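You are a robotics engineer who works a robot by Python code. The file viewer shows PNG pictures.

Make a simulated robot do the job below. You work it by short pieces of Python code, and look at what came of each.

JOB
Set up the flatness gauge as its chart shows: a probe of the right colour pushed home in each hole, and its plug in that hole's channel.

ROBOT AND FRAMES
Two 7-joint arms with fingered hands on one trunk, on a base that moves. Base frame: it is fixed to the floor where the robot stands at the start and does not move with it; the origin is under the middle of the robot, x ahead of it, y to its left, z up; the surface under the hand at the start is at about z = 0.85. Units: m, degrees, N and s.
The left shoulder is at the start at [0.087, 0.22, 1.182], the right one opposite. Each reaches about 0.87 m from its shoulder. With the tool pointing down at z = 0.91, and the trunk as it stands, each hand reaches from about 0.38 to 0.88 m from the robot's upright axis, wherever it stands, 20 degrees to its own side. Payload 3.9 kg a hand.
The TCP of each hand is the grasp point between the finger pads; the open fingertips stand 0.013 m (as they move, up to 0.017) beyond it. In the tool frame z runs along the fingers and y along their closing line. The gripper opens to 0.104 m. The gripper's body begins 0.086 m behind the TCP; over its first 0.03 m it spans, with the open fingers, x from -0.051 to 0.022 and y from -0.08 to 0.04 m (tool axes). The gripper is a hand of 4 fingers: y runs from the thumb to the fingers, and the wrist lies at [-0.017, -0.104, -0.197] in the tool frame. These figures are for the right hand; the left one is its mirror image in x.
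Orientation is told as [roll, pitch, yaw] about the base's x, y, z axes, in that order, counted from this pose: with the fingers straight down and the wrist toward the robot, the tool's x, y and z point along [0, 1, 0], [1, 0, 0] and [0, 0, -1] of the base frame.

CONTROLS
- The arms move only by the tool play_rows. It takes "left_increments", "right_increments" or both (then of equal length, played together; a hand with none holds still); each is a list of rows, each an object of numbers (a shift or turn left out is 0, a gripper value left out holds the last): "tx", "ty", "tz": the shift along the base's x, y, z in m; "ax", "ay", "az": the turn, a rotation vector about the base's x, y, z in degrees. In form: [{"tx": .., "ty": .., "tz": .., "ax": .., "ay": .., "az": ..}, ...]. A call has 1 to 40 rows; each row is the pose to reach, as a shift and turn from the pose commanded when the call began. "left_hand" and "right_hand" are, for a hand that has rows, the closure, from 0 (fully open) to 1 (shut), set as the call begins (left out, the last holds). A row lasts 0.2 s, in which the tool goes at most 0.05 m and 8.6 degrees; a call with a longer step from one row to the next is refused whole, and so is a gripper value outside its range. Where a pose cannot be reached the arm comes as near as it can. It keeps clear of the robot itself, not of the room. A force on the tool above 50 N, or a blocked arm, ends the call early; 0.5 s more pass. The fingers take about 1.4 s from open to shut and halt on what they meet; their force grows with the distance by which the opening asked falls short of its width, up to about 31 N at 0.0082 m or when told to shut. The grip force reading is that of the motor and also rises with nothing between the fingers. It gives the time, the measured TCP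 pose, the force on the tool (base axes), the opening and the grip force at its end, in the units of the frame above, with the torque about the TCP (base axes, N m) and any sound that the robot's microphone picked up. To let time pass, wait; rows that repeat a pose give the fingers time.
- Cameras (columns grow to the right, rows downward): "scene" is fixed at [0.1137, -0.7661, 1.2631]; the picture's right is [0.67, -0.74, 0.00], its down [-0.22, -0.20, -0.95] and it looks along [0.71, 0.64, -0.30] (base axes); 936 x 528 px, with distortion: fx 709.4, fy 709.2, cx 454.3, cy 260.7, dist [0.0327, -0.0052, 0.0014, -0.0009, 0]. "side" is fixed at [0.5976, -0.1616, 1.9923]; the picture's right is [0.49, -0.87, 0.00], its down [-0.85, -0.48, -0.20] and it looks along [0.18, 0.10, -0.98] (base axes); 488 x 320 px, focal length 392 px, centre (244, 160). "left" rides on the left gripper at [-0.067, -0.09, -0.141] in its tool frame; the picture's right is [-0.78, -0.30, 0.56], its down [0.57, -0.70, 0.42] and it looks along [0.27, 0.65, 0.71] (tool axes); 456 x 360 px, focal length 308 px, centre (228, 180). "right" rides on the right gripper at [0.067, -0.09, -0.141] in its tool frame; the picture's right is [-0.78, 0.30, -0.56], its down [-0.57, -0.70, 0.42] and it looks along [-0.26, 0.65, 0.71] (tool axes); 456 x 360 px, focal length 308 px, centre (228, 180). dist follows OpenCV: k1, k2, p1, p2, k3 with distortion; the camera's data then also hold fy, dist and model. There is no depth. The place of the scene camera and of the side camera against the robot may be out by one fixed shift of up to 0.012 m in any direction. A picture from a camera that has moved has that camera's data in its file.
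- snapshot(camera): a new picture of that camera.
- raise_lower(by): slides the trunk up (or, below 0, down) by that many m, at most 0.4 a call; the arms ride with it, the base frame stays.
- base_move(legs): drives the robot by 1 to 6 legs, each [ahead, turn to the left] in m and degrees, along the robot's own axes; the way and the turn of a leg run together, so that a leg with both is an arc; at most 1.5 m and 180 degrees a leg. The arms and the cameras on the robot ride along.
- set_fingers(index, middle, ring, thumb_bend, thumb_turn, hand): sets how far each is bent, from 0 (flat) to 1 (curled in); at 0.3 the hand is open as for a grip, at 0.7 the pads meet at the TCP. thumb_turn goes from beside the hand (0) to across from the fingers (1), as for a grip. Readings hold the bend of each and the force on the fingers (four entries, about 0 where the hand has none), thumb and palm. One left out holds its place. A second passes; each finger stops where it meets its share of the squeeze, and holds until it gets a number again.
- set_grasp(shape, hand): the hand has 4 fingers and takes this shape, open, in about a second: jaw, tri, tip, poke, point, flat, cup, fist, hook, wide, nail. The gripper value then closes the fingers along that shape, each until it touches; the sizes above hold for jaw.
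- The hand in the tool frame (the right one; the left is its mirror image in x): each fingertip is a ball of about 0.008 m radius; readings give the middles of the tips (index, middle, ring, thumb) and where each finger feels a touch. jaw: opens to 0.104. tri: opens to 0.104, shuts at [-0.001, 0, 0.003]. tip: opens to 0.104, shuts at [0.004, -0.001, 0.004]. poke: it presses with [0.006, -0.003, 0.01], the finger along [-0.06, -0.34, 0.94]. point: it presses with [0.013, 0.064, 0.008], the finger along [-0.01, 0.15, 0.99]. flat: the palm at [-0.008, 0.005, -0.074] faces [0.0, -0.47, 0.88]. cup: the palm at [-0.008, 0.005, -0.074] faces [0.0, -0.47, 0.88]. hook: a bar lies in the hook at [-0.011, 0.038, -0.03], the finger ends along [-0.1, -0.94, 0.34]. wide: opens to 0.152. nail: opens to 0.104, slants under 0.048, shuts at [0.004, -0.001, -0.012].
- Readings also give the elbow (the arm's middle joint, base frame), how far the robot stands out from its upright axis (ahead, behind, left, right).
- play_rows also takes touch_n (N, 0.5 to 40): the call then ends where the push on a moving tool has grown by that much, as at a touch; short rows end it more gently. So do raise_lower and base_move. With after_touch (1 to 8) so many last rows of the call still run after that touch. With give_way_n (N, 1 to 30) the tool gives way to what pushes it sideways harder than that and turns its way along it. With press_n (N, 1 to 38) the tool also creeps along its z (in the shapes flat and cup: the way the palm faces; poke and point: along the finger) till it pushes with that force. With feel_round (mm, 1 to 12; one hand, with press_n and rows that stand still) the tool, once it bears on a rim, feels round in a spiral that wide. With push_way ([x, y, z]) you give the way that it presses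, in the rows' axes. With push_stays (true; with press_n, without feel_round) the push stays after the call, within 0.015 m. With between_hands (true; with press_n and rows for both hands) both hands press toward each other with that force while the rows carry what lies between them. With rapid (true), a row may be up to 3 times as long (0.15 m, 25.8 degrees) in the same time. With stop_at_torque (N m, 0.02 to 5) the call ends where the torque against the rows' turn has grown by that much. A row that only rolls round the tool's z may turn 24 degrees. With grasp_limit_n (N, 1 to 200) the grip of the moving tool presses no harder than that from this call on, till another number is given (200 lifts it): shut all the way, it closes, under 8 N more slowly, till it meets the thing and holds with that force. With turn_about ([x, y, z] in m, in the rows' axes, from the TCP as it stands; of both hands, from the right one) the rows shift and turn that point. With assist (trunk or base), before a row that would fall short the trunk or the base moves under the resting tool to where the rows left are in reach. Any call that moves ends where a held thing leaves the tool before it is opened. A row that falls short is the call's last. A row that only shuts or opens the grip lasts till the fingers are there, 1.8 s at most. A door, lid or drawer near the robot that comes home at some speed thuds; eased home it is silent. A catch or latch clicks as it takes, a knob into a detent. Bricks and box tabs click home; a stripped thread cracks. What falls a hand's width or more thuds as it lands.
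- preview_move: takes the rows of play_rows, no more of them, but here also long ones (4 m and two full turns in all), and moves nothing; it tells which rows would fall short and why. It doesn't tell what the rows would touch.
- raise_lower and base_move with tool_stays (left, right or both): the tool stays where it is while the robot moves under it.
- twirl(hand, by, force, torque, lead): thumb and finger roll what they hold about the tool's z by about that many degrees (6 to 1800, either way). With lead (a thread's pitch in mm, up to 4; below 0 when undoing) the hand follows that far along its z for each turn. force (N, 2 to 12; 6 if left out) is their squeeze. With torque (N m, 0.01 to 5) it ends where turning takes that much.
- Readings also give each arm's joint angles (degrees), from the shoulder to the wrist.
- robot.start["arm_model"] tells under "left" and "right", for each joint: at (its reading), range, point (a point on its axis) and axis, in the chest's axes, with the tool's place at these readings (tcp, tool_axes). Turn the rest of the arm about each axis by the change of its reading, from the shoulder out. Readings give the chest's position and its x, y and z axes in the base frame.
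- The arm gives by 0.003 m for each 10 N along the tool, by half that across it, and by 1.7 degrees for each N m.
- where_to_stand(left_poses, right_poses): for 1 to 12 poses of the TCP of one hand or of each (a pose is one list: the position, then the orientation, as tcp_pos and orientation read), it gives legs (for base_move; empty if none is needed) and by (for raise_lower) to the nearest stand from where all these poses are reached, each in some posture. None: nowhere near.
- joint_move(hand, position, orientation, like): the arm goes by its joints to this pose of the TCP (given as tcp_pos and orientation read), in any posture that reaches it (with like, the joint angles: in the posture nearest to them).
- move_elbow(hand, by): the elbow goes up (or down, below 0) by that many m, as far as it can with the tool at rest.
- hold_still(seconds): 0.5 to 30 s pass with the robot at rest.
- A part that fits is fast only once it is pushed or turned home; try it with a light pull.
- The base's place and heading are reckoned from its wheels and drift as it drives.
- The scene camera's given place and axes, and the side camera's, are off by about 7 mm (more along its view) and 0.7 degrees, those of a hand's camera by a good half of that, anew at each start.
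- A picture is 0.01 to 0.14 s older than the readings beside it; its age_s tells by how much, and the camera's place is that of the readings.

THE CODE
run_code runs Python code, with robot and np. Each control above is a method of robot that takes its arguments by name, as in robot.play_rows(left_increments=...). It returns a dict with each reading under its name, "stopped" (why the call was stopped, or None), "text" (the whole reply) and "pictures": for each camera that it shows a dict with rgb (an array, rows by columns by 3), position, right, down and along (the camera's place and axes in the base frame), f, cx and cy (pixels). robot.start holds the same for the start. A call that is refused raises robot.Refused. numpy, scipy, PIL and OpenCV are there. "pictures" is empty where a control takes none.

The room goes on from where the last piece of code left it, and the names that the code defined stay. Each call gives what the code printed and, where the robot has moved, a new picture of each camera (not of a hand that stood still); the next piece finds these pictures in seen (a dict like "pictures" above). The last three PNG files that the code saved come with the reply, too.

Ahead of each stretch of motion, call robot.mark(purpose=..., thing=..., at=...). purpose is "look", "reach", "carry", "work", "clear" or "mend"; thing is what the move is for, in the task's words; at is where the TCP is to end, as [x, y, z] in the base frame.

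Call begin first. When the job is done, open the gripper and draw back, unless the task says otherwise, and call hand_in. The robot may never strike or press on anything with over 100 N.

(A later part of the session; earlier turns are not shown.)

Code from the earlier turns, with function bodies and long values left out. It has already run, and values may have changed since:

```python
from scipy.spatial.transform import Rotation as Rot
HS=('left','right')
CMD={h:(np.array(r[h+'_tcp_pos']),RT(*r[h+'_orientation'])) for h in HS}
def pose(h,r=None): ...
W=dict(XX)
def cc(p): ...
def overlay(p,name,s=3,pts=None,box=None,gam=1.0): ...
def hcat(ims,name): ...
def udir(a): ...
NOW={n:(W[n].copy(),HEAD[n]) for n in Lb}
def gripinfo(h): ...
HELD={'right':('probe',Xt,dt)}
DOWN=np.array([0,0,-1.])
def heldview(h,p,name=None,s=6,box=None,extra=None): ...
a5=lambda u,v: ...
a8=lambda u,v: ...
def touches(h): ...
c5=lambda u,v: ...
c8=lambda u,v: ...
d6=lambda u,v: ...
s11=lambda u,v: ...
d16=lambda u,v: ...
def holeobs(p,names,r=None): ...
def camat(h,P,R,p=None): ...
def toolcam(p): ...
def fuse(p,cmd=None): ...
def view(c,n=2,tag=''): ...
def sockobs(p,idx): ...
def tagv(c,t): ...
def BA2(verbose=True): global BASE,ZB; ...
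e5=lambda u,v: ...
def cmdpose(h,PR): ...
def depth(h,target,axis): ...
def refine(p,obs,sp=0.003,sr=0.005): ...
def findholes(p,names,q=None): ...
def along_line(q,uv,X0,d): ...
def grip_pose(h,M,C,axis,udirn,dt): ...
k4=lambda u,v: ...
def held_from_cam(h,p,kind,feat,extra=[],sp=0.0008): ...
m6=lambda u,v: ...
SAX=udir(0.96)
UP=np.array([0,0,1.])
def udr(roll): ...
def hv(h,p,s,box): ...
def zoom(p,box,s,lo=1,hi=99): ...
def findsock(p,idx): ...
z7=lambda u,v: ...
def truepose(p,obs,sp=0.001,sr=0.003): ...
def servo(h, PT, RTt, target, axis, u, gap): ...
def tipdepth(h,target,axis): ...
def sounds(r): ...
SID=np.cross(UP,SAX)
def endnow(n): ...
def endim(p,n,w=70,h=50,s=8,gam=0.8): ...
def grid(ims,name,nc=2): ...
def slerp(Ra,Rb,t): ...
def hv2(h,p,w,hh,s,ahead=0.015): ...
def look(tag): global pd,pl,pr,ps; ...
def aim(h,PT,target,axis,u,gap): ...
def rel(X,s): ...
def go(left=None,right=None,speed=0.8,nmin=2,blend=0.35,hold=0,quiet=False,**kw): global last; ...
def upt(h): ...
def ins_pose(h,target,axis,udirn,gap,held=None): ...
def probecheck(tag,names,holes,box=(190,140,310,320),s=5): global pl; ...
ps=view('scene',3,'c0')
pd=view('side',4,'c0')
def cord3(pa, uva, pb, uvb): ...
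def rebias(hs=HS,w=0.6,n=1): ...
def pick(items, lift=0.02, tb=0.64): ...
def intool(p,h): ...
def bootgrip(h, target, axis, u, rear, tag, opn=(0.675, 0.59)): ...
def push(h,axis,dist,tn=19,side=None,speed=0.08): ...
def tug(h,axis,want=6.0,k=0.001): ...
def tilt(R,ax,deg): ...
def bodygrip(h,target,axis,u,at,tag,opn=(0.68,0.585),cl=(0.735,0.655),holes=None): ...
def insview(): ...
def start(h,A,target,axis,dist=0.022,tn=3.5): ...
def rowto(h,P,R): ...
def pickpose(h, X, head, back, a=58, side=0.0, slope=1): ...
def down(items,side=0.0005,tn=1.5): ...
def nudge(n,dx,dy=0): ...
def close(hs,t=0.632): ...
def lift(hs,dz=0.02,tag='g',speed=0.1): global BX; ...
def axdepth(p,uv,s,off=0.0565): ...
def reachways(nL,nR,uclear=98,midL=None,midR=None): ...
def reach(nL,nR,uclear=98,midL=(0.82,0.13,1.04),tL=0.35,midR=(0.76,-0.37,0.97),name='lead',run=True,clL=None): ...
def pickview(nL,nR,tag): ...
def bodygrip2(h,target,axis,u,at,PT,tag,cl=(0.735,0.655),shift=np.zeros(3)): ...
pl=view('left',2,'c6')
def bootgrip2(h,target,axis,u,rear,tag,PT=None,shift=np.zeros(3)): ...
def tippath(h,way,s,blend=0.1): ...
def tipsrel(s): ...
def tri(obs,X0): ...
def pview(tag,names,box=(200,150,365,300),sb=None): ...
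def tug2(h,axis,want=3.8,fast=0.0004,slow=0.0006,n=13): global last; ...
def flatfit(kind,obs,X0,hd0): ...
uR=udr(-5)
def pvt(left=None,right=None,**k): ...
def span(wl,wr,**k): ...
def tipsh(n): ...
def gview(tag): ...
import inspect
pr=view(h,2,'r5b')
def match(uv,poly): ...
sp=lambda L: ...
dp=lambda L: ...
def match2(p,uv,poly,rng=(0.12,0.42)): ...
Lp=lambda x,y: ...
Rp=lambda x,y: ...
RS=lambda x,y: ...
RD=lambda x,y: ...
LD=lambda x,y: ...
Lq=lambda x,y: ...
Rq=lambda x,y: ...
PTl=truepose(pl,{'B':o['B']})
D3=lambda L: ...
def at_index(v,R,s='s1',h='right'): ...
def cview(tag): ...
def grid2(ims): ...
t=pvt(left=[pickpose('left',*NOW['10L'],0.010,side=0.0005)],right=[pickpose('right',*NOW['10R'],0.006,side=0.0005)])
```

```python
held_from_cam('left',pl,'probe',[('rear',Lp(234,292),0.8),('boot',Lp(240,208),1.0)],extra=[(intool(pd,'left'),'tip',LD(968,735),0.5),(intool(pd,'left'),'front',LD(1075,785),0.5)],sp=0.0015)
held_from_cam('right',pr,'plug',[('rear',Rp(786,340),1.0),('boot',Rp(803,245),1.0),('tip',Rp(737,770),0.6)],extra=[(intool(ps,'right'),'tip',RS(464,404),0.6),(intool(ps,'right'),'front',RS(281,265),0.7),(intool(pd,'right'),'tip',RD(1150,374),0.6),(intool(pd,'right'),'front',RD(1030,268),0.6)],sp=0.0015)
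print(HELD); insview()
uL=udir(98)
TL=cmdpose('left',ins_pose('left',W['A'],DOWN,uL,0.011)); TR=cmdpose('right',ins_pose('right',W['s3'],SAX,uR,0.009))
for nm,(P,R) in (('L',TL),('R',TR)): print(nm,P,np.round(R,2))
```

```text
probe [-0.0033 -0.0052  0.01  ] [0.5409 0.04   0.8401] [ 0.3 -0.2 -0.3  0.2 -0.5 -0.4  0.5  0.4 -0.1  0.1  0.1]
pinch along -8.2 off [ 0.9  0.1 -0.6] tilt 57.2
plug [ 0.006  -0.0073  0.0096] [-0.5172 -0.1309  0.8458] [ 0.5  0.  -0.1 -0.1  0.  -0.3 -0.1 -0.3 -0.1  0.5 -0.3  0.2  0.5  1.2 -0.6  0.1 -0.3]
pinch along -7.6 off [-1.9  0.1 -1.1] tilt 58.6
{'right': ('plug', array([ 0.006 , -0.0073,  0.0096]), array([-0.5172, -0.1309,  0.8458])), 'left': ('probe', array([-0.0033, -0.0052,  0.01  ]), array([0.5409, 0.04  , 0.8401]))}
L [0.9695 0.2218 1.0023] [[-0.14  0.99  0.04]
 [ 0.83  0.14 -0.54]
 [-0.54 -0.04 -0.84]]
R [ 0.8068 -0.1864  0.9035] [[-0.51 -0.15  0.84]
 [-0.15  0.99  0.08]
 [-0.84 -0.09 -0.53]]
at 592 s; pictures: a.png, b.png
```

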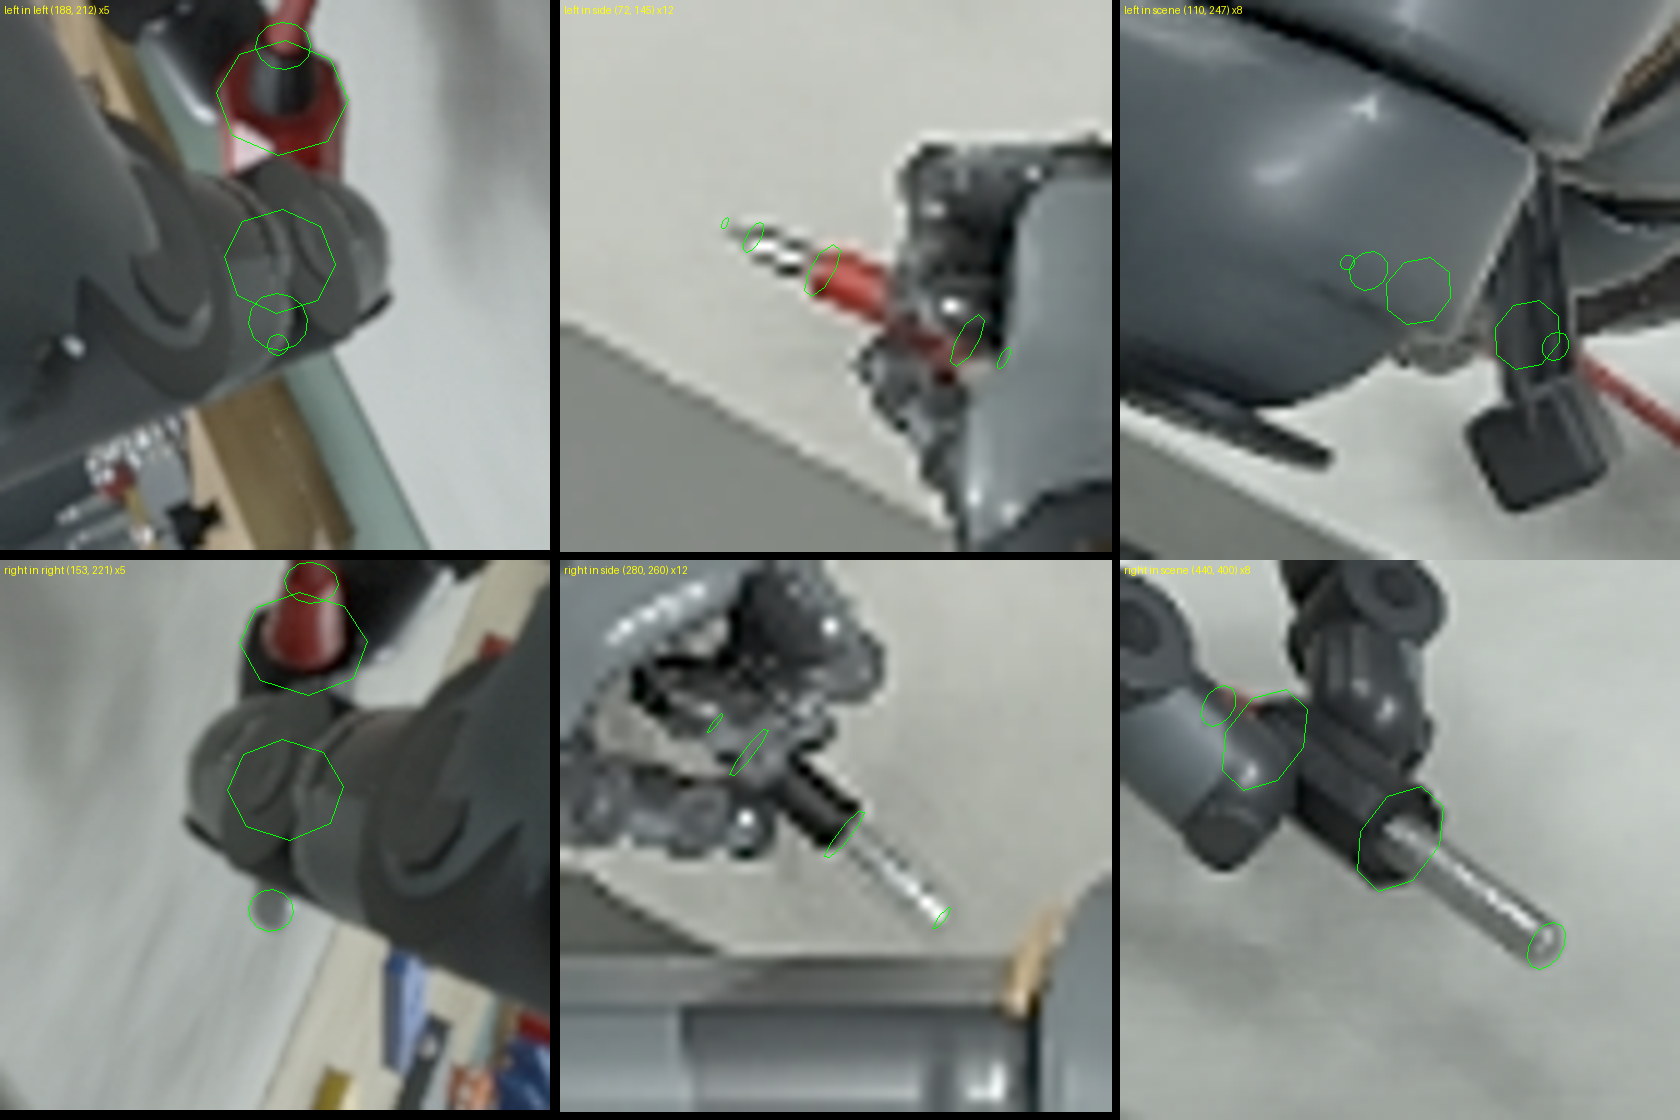

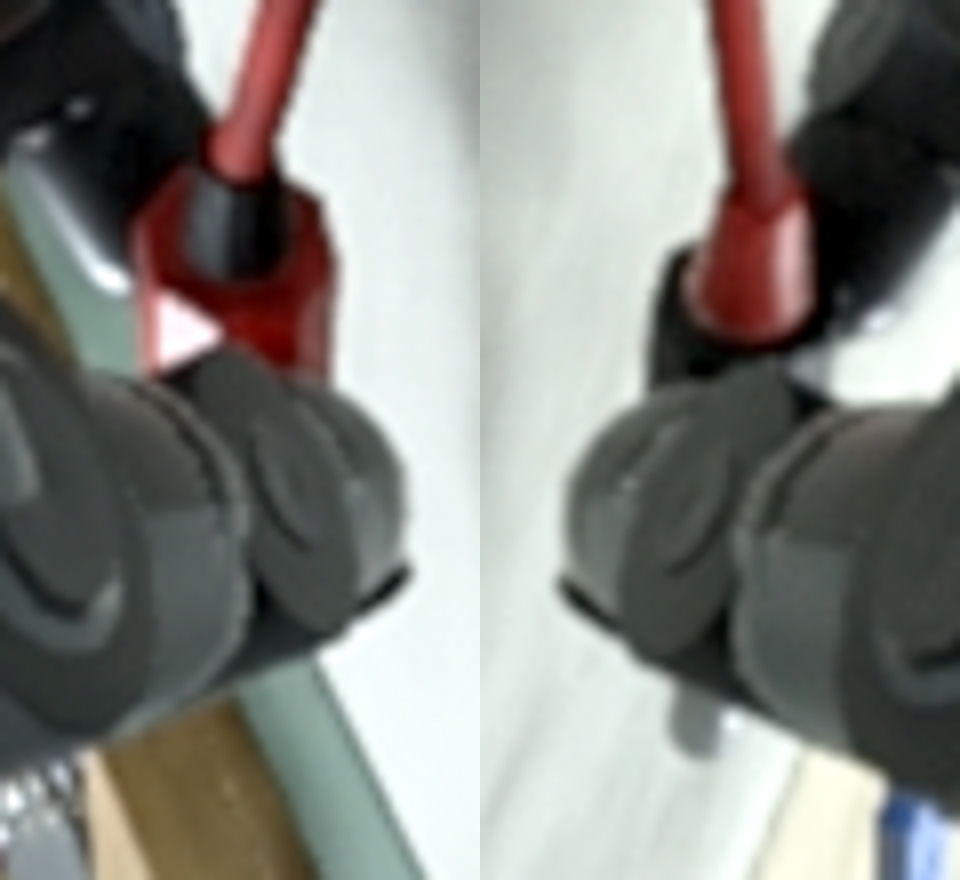

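```python
Pl,Rl=CMD['left']; Pr,Rr=CMD['right']
wl=[(Pl+np.array([0.02,-0.014,0.055]),Rl),(np.array([0.74,0.2,1.04]),slerp(Rl,TL[1],0.3)),(np.array([0.885,0.205,1.095]),slerp(Rl,TL[1],0.82)),(TL[0]+UP*0.075+np.array([-0.008,0,0]),TL[1]),(TL[0]+UP*0.028,TL[1])]
wr=[(Pr+np.array([0.02,0.012,0.05]),Rr),(np.array([0.69,-0.27,0.985]),slerp(Rr,TR[1],0.45)),(TR[0]-SAX*0.025+UP*0.055-SID*0.008,slerp(Rr,TR[1],0.95)),(TR[0]-SAX*0.008+UP*0.02,TR[1])]
print(pvt(left=wl+[TL],right=wr+[TR],speed=0.6)); span(wl,wr,speed=0.6)
```

```text
(25, 'every row is in reach')
[0.563 0.266 0.876] [ 0.576 -0.327  0.875] 0.593
[0.568 0.263 0.889] [ 0.581 -0.323  0.887] 0.586
[0.579 0.256 0.915] [ 0.592 -0.317  0.912] 0.572
[0.596 0.246 0.937] [ 0.606 -0.308  0.929] 0.554
[0.618 0.234 0.954] [ 0.616 -0.301  0.935] 0.535
[0.641 0.222 0.97 ] [ 0.626 -0.295  0.94 ] 0.518
[0.664 0.21  0.985] [ 0.636 -0.288  0.945] 0.501
[0.686 0.198 1.001] [ 0.646 -0.282  0.95 ] 0.485
[0.709 0.186 1.016] [ 0.656 -0.276  0.954] 0.469
[0.732 0.176 1.031] [ 0.666 -0.27   0.959] 0.457
[0.752 0.173 1.043] [ 0.676 -0.264  0.964] 0.450
[0.767 0.173 1.051] [ 0.686 -0.258  0.968] 0.447
[0.782 0.175 1.058] [ 0.696 -0.253  0.969] 0.445
[0.798 0.176 1.066] [ 0.704 -0.247  0.968] 0.445
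[0.813 0.178 1.074] [ 0.712 -0.241  0.965] 0.445
[0.828 0.179 1.081] [ 0.72  -0.236  0.962] 0.445
[0.843 0.181 1.089] [ 0.729 -0.23   0.96 ] 0.446
[0.859 0.183 1.096] [ 0.737 -0.225  0.957] 0.448
[0.874 0.186 1.102] [ 0.746 -0.219  0.955] 0.450
[0.893 0.19  1.104] [ 0.755 -0.214  0.952] 0.453
[0.915 0.196 1.102] [ 0.764 -0.208  0.95 ] 0.458
[0.938 0.203 1.096] [ 0.773 -0.203  0.947] 0.463
[0.958 0.209 1.078] [ 0.784 -0.197  0.935] 0.464
[0.965 0.21  1.057] [ 0.794 -0.193  0.92 ] 0.458
[0.967 0.21  1.046] [ 0.799 -0.191  0.91 ] 0.455
at 592 s; pictures: scene, side
```

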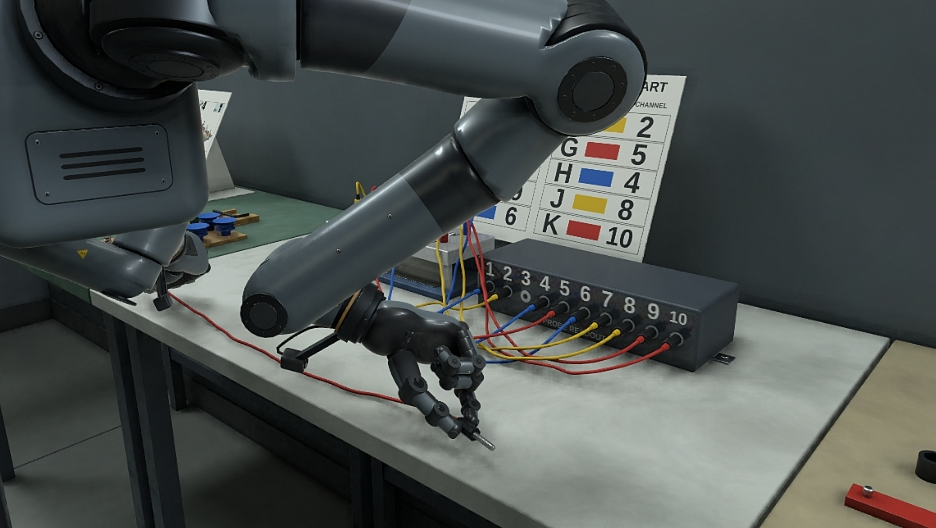

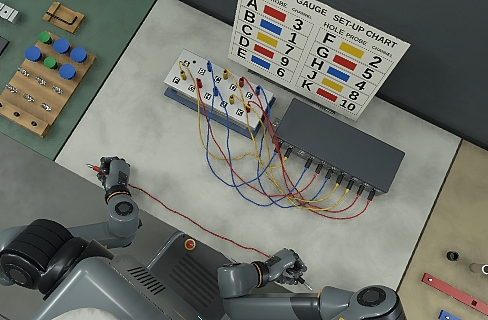

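```python
robot.mark(purpose='carry',thing='red lead to hole A and channel 3',at=[float(x) for x in TL[0]])
r=go(left=wl+[(TL[0]+UP*0.01,TL[1]),TL],right=wr+[(TR[0]-SAX*0.003+UP*0.005,TR[1]),TR],speed=0.55)
for h in HS: gripinfo(h); print(r[h+'_finger forces'])
rebias(); look('A1'); insview()
```

```text
t 597.9 stopped: None
left tcp [0.9737, 0.2179, 0.9934] [-33.2, 1.9, 7.1] F [-0.1, 0.0, -0.4] T [-0.03, -0.04, 0.0] w 0.0093 ff 11.3 q [26, 12, 32, 95, 30, -88, 10]
right tcp [0.8279, -0.1812, 0.9] [-55.7, 4.8, 98.1] F [0.7, 0.2, 0.0] T [-0.01, 0.02, -0.02] w 0.0086 ff 12.0 q [41, 57, -73, 98, -74, 7, 61]
left pinch centre [-0.0065 -0.006   0.0029] line [-0.0081  0.999  -0.0445] contacts [([-1.3, -5.0, -0.5], 17), ([-1.2, 4.4, -0.3], 15)]
[11.6, 0.1, 0.0, 0.0, 11.1, 0.1]
right pinch centre [ 0.0086 -0.0063  0.0024] line [-0.1485  0.9885 -0.0297] contacts [([1.5, -4.0, -0.6], 15), ([-0.7, 6.0, 0.8], 9)]
[11.9, 0.0, 0.0, 0.1, 12.0, 0.1]
left err-bias [ 2.9 -0.7 -1. ]
right err-bias [3.3 1.8 0.5]
at 598 s; pictures: scene, right, left, side, a.png, b.png
```

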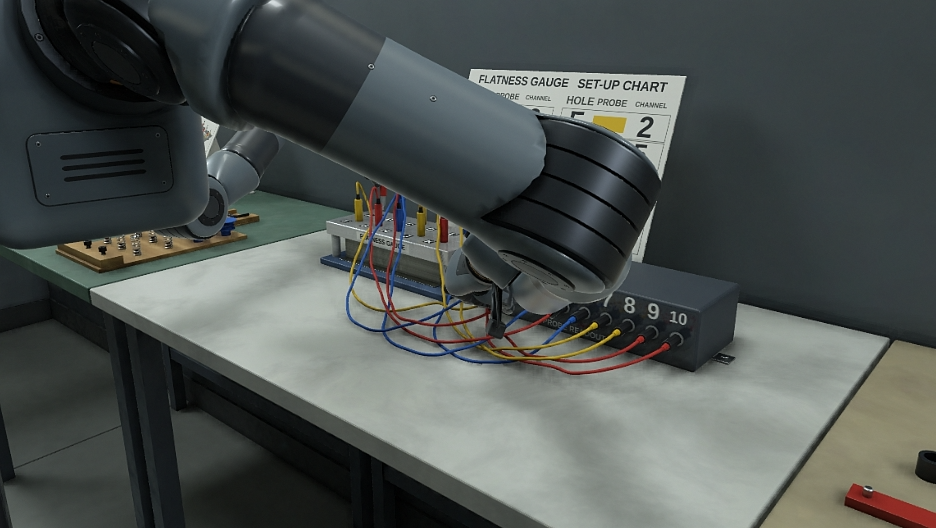

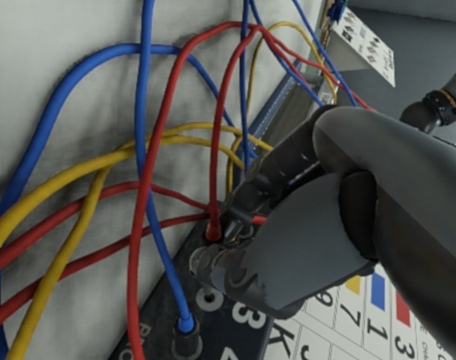

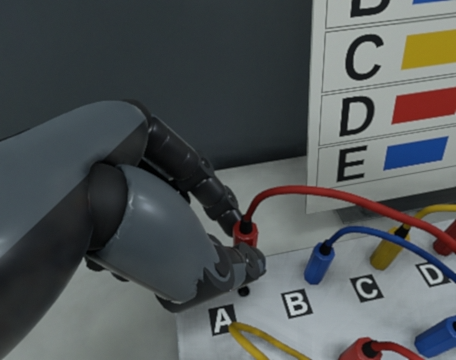

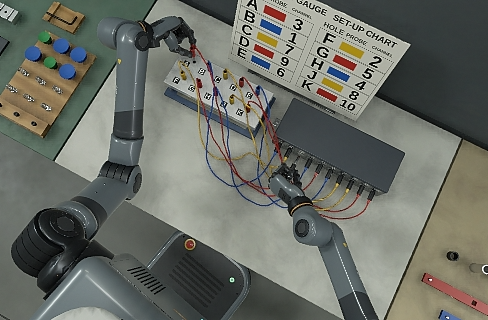

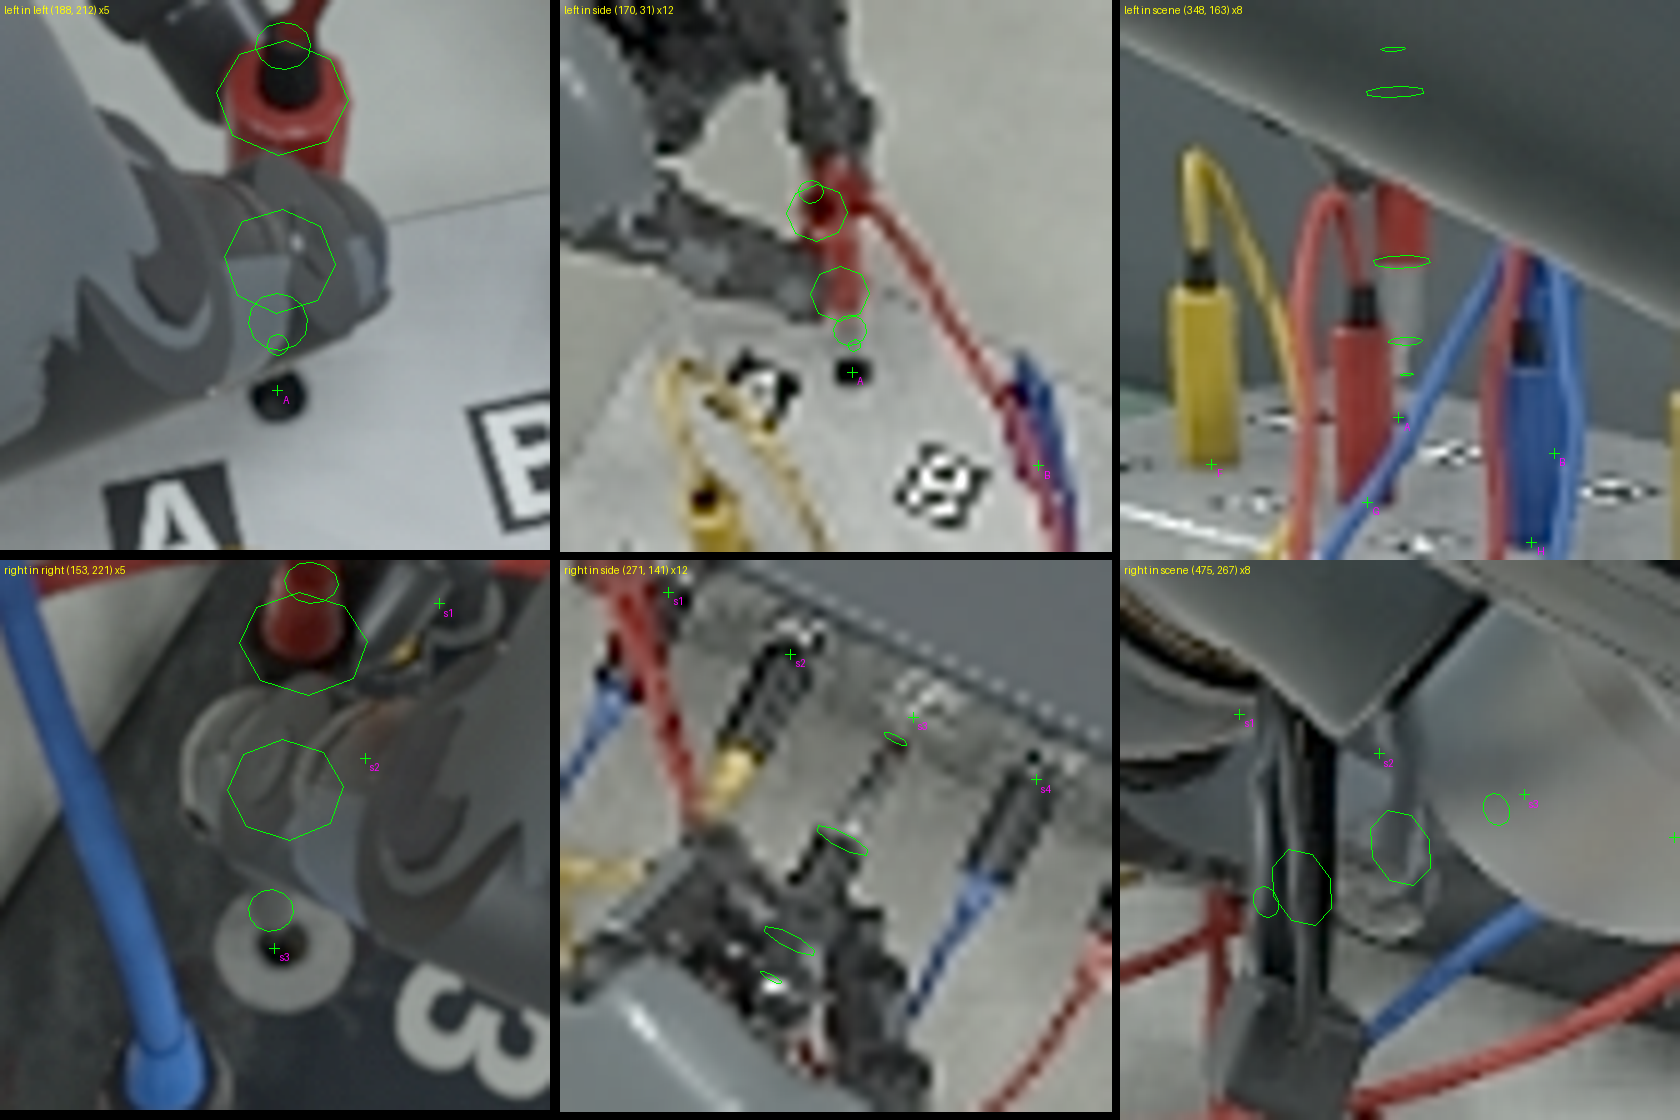

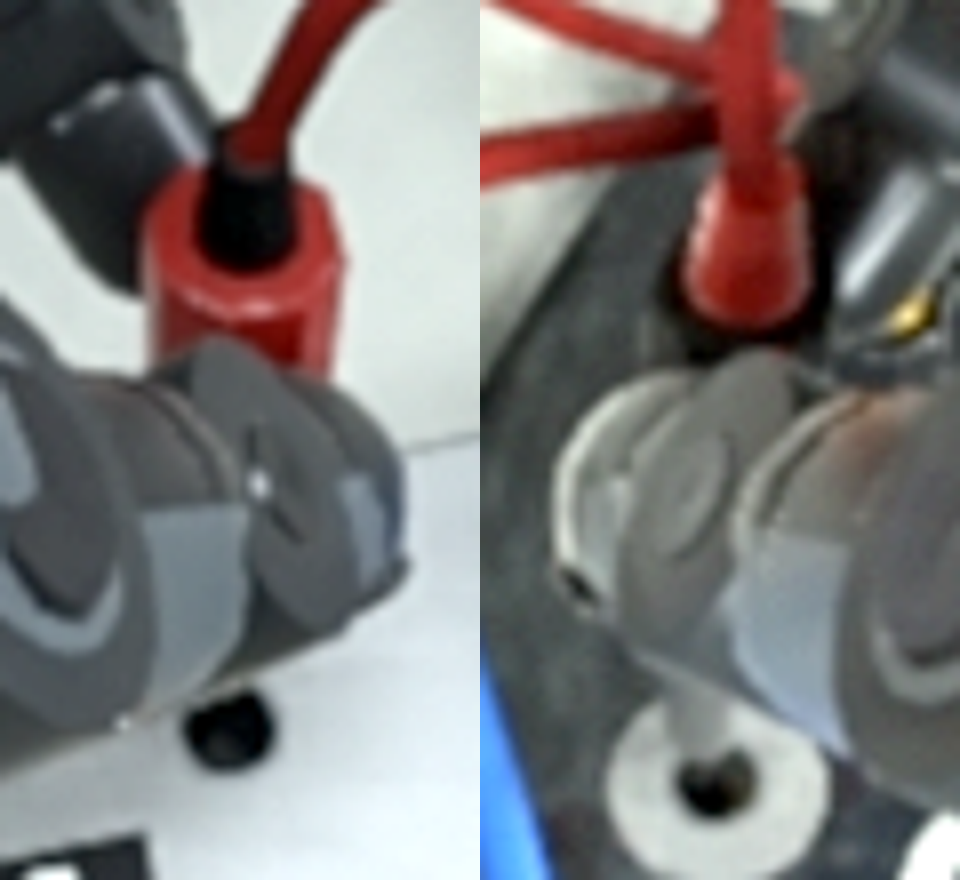

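```python
ps5=view('scene',6,'A1b'); pd5=view('side',6,'A1b'); pr5=view('right',5,'A1b')
bs=(366,182,400,222); bd=(184,42,204,68); br=(192,278,228,312)
hcat([overlay(ps5,None,18,pts={'A':W['A']},box=bs,gam=1.0),overlay(pd5,None,26,pts={'A':W['A']},box=bd,gam=1.2),overlay(pr5,None,15,pts={'s3':W['s3']},box=br,gam=0.7)],'a.png')
```

```text
at 598 s; pictures: a.png
```

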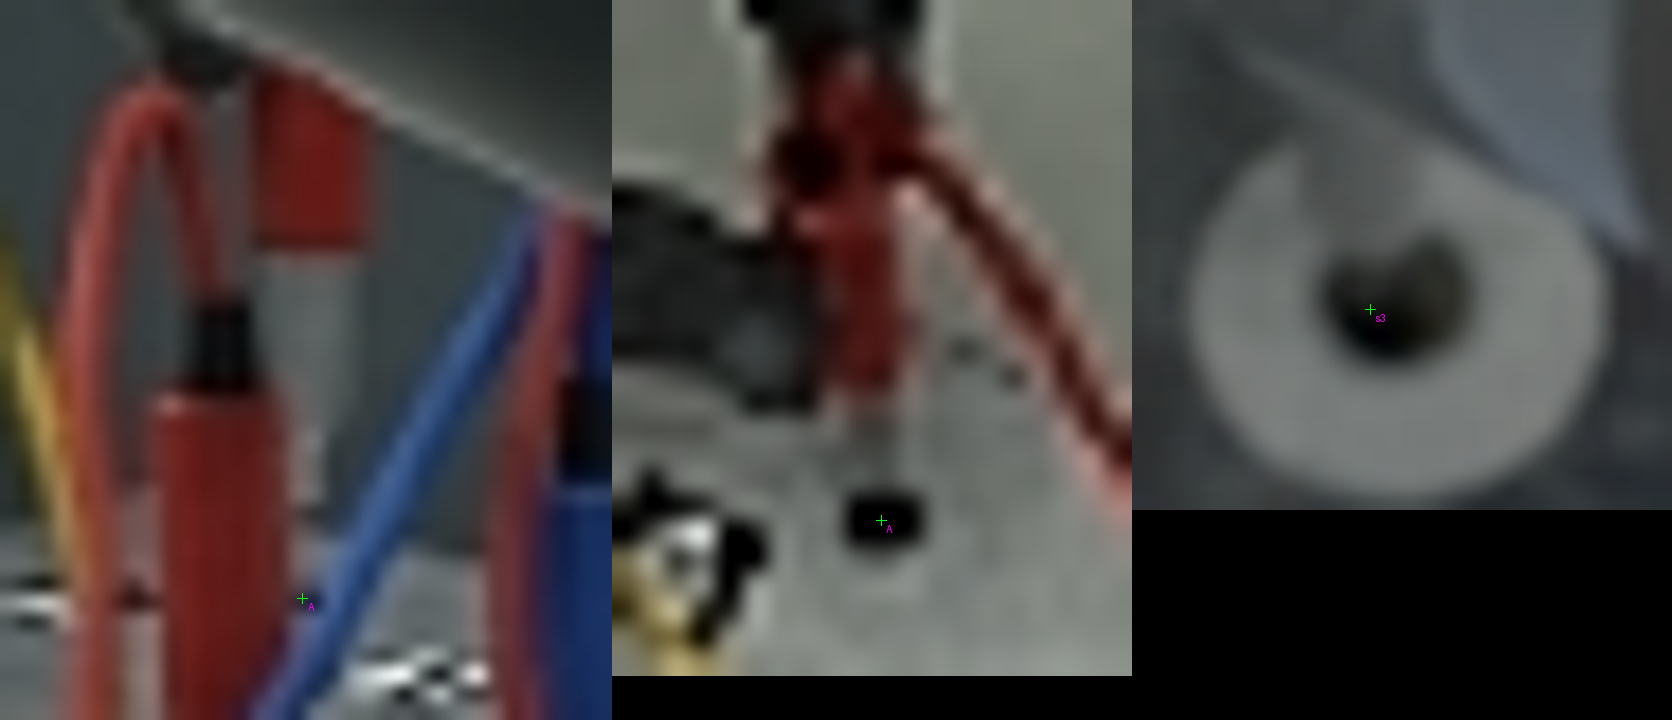

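```python
S=lambda x,y:(bs[0]+x/18,bs[1]+y/18); Dd=lambda x,y:(bd[0]+(x-612)/26,bd[1]+y/26)
held_from_cam('left',pl,'probe',[('rear',Lq(243,243),0.6),('boot',Lq(254,163),1.0)],extra=[(intool(ps5,'left'),'tip',S(310,500),0.35),(intool(ps5,'left'),'front',S(312,250),0.35),(intool(pd5,'left'),'tip',Dd(873,478),0.6),(intool(pd5,'left'),'front',Dd(862,345),0.8),(intool(pd5,'left'),'boot',Dd(810,160),0.8)],sp=0.0015)
oA={'A':np.array(Lq(230,731))}; PTl=truepose(pl,oA)
A=aim('left',PTl,W['A'],DOWN,uL,0.003); A0=aim('left',tagv('left','A1')['pose'],W['A'],DOWN,uL,0.003)
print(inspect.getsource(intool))
```

```text
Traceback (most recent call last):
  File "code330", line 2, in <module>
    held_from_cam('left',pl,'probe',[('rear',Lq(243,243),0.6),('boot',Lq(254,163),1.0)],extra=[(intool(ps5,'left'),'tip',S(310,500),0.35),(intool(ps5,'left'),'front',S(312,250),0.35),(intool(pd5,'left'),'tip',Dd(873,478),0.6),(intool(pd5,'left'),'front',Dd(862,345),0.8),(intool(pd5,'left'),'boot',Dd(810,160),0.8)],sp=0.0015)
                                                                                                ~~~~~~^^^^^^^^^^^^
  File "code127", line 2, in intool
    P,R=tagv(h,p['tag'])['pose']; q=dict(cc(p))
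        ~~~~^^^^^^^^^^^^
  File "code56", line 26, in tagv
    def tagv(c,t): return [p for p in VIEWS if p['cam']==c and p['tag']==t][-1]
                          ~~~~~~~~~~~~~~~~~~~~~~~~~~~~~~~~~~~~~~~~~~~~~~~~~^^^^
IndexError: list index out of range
at 598 s; pictures: none, as the robot has not moved
```

```python
ps5['tag']='A1'; pd5['tag']='A1'
held_from_cam('left',pl,'probe',[('rear',Lq(243,243),0.6),('boot',Lq(254,163),1.0)],extra=[(intool(ps5,'left'),'tip',S(310,500),0.35),(intool(ps5,'left'),'front',S(312,250),0.35),(intool(pd5,'left'),'tip',Dd(873,478),0.6),(intool(pd5,'left'),'front',Dd(862,345),0.8),(intool(pd5,'left'),'boot',Dd(810,160),0.8)],sp=0.0015)
oA={'A':np.array(Lq(230,731))}; PTl=truepose(pl,oA)
A=aim('left',PTl,W['A'],DOWN,uL,0.003); A0=aim('left',tagv('left','A1')['pose'],W['A'],DOWN,uL,0.003)
print(tri([(cc(ps5),S(310,500)),(cc(pd5),Dd(873,478))],W['A'])[0]-W['A'])
```

```text
probe [-0.0034 -0.005   0.0104] [0.5641 0.028  0.8252] [ 0.5  0.3 -0.4 -0.4  0.3  0.4 -0.6 -0.1  0.2 -0.9 -0.5  0.3 -0.3 -1.5  0.2 -0.  -0.2]
pinch along -7.9 off [ 1.4 -0.  -0.9] tilt 55.6
refine [-0.1 -0.5  0.2  1.1 -0.2  0. ] res 0.1
left tip gap 10.1 off [2.9 0.5 0. ] axis err 1.4 move [-3.5  0.7 -7.2] true-cmd [ 4.4 -3.6 -8.6]
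left tip gap 9.8 off [2.1 0.5 0. ] axis err 1.4 move [-2.8  0.7 -6.9] true-cmd [ 3.7 -3.5 -8.8]
[ 0.0006 -0.0006  0.0105]
at 598 s; pictures: none, as the robot has not moved
```

```python
A=(A0[0]+np.array([0.0001,0.0002,0]),A0[1])
robot.mark(purpose='work',thing='red probe into hole A',at=[float(x) for x in A[0]-UP*0.03])
r=start('left',A,W['A'],DOWN,dist=0.025,tn=5)
look('A2'); insview()
```

```text
t 599.8 stopped: None
left tcp [0.9686, 0.2195, 0.9636] [-34.3, 1.7, 7.6] F [0.2, 0.7, 1.7] T [-0.06, -0.03, -0.01] w 0.0092 ff 11.5 q [22, 12, 31, 94, 33, -83, 10]
tip in by 19.9 mm, off [-2.   0.6  0. ]
[12.6, 0.1, 0.0, 0.0, 11.3, 0.1]
left pinch centre [-0.0065 -0.006   0.0029] line [-0.0081  0.999  -0.0445] contacts [([-1.2, -5.7, -0.3], 14), ([-1.2, 6.3, -0.4], 10)]
at 600 s; pictures: scene, left, side, a.png, b.png
```

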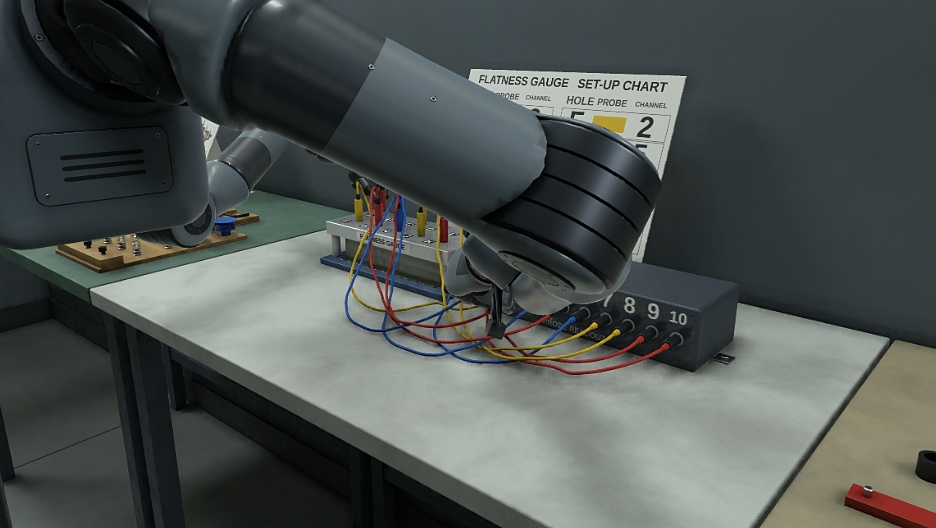

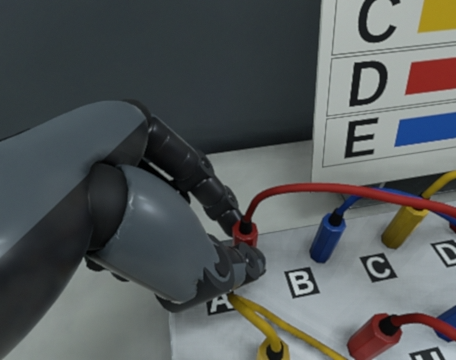

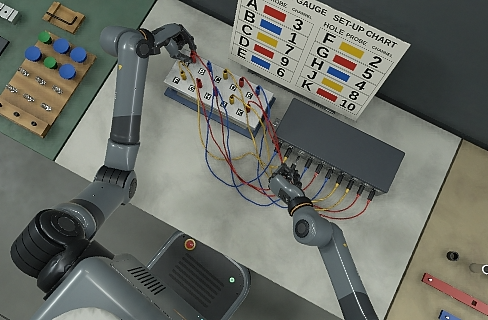

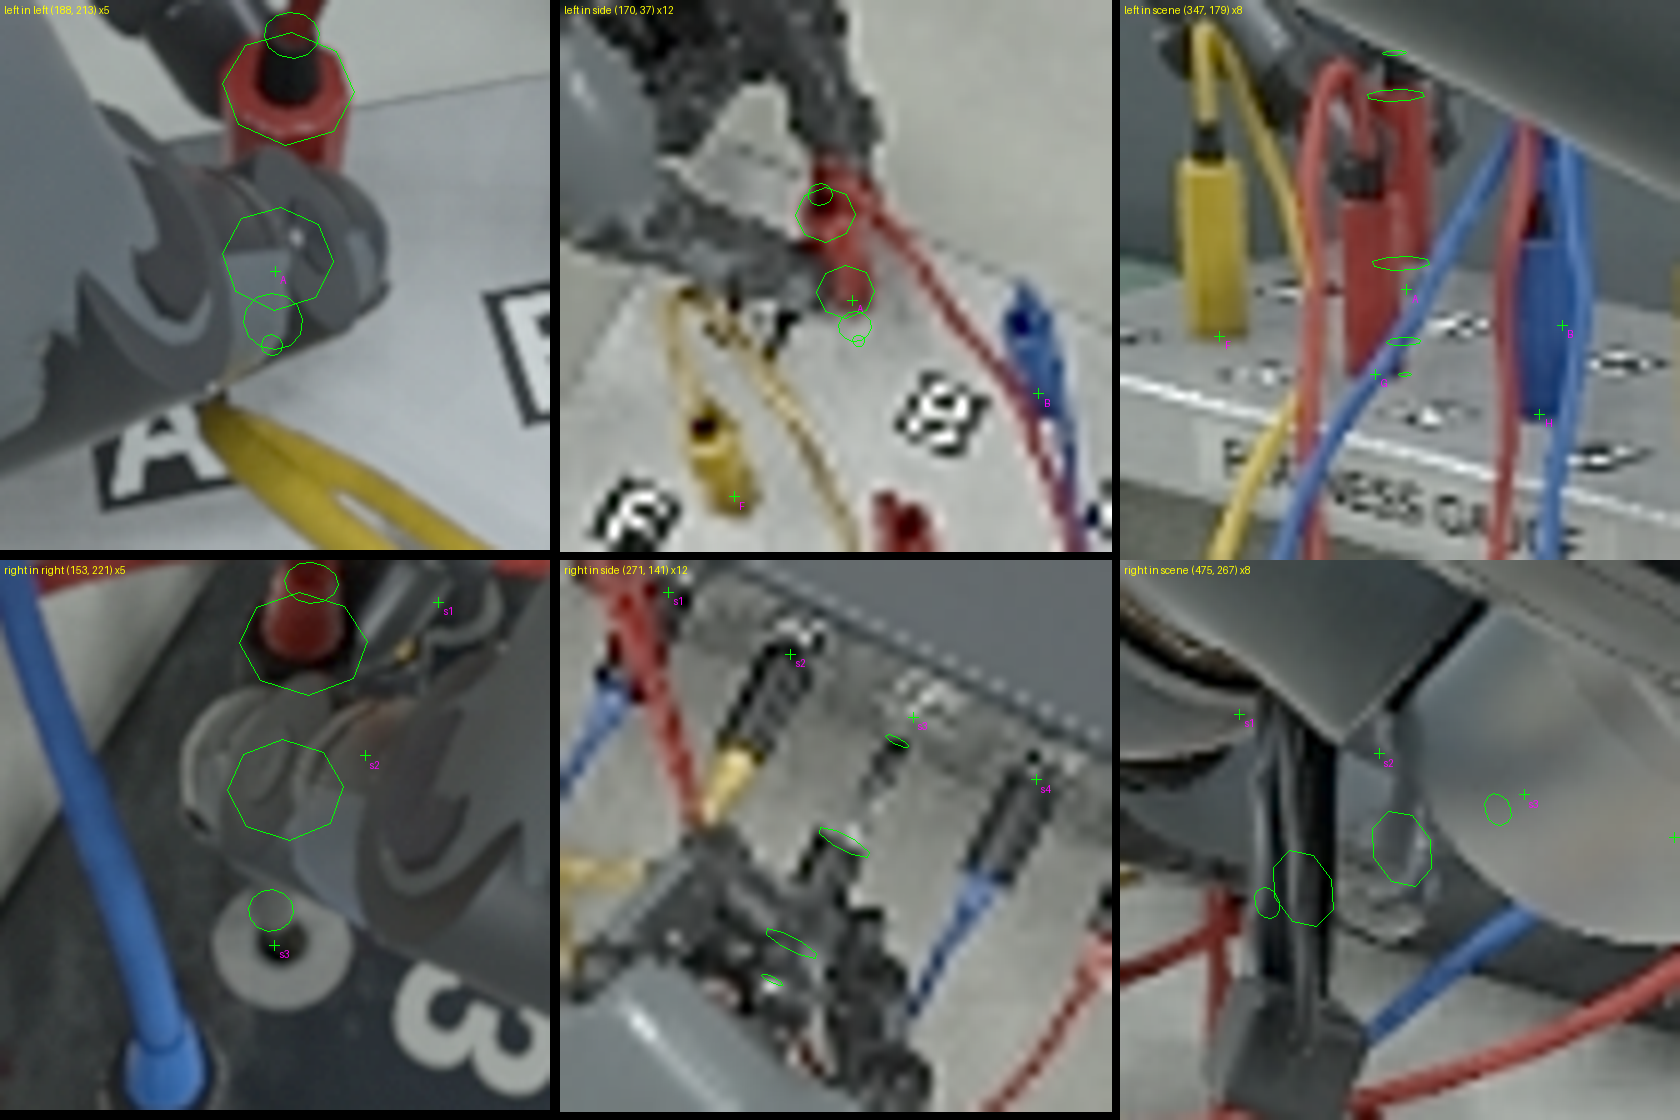

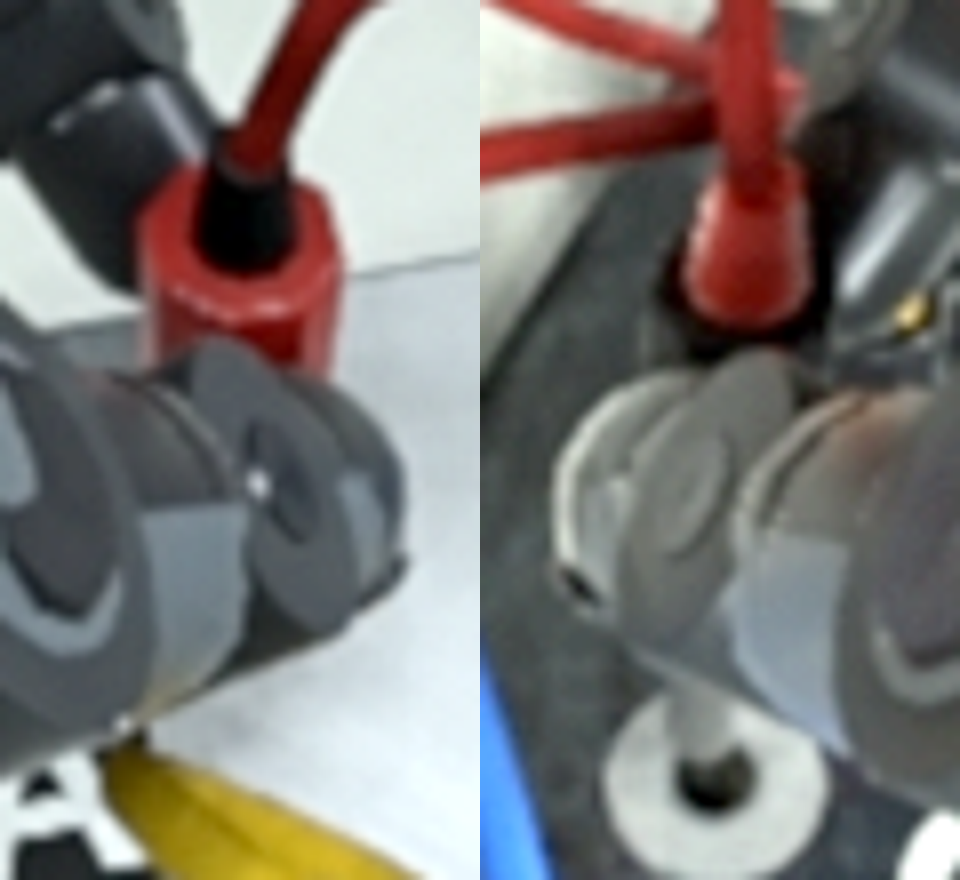

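```python
r=push('left',DOWN,0.019,tn=12,side=-uL*0.0012); depth('left',W['A'],DOWN)
```

```text
t 601.6 stopped: None
left tcp [0.9711, 0.2201, 0.9519] [-34.4, 1.3, 7.5] F [-1.0, 1.2, 12.2] T [-0.13, 0.07, -0.03] w 0.009 ff 13.3 q [19, 14, 28, 93, 36, -79, 11]
  | heard: snap
[13.4, 0.0, 0.1, 0.1, 13.6, 0.0] cmd [  0.2  -1.2 -19. ] moved [  2.5   0.6 -11.7]
left pinch centre [-0.0076 -0.0056  0.0018] line [0.083  0.9955 0.0456] contacts [([-1.2, -4.8, 1.5], 22), ([-2.0, 5.5, 2.0], 29)]
tip in by 31.6 mm, off [0.8 1.1 0. ]
at 602 s; pictures: scene, left, side
```

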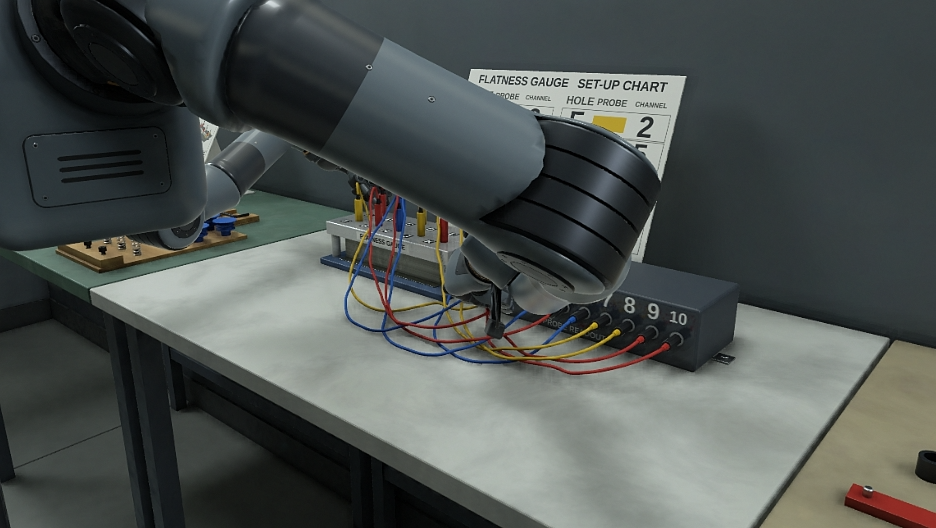

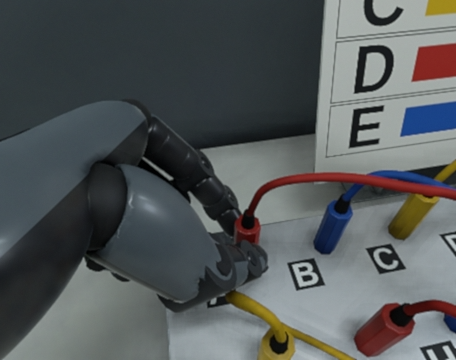

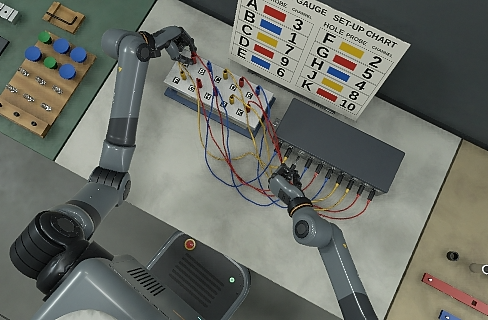

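```python
robot.mark(purpose='work',thing='red probe in hole A, light pull',at=[float(x) for x in CMD['left'][0]+UP*0.009])
r=tug2('left',DOWN,want=2.1); depth('left',W['A'],DOWN)
```

```text
t 603.6 stopped: stopped in row 8 (left hand): the force on the tool changed by as much as was asked; the commanded pose now lies on the row's line, as far along as the tool got
left tcp [0.9688, 0.2202, 0.9522] [-34.3, 1.6, 7.7] F [0.5, 0.1, 0.6] T [-0.04, -0.01, 0.05] w 0.0091 ff 12.2 q [19, 14, 28, 93, 36, -80, 11]
push was 12.2 moved [-2.3  0.1  0.3] [12.3, 0.0, 0.0, 0.1, 11.2, 0.0]
left pinch centre [-0.0076 -0.0059  0.0023] line [0.081  0.9967 0.0041] contacts [([-1.5, -4.7, 0.5], 14), ([-0.8, 6.0, 0.7], 14)]
tip in by 31.3 mm, off [-1.7  1.3  0. ]
at 604 s; pictures: scene, side
```

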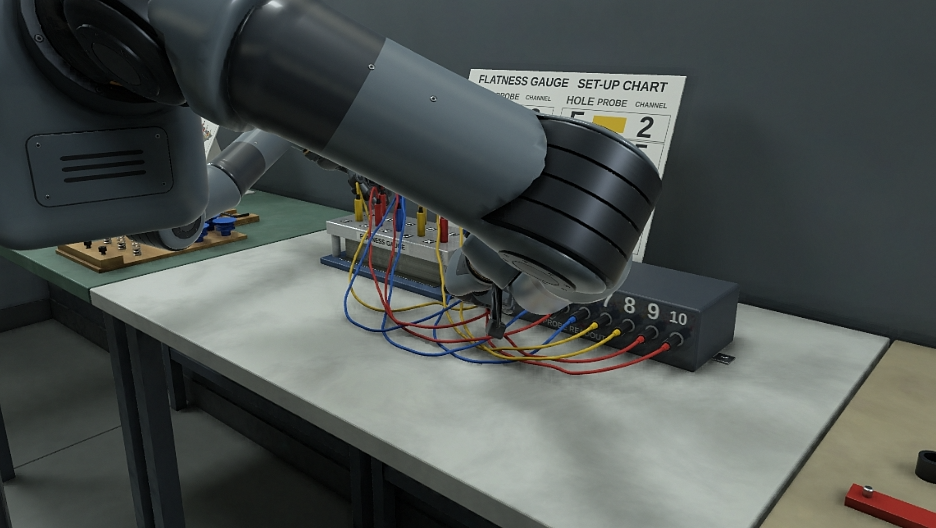

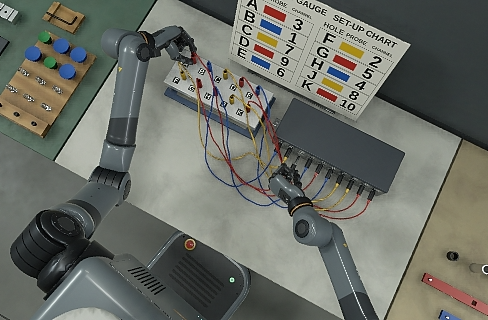

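```python
Ph=pose('left')[0]
r=go(left=[(CMD['left'][0]+UP*0.002,CMD['left'][1])],speed=0.05,hold=2); print(np.round(1000*(pose('left')[0]-Ph),1)); print([l for l in r['text'].split('\n') if 'mean' in l])
```

```text
t 604.5 stopped: None
left tcp [0.9699, 0.2193, 0.9529] [-34.3, 1.7, 7.7] F [-0.1, 0.8, -2.8] T [0.01, 0.01, 0.04] w 0.009 ff 11.7 q [19, 14, 28, 94, 35, -80, 11]
[ 1.1 -0.9  0.7]
['left_mean force: [0.7, 1.2, -2.18]', 'right_mean force: [0.06, 0.13, -0.01]']
at 605 s; pictures: scene, side
```

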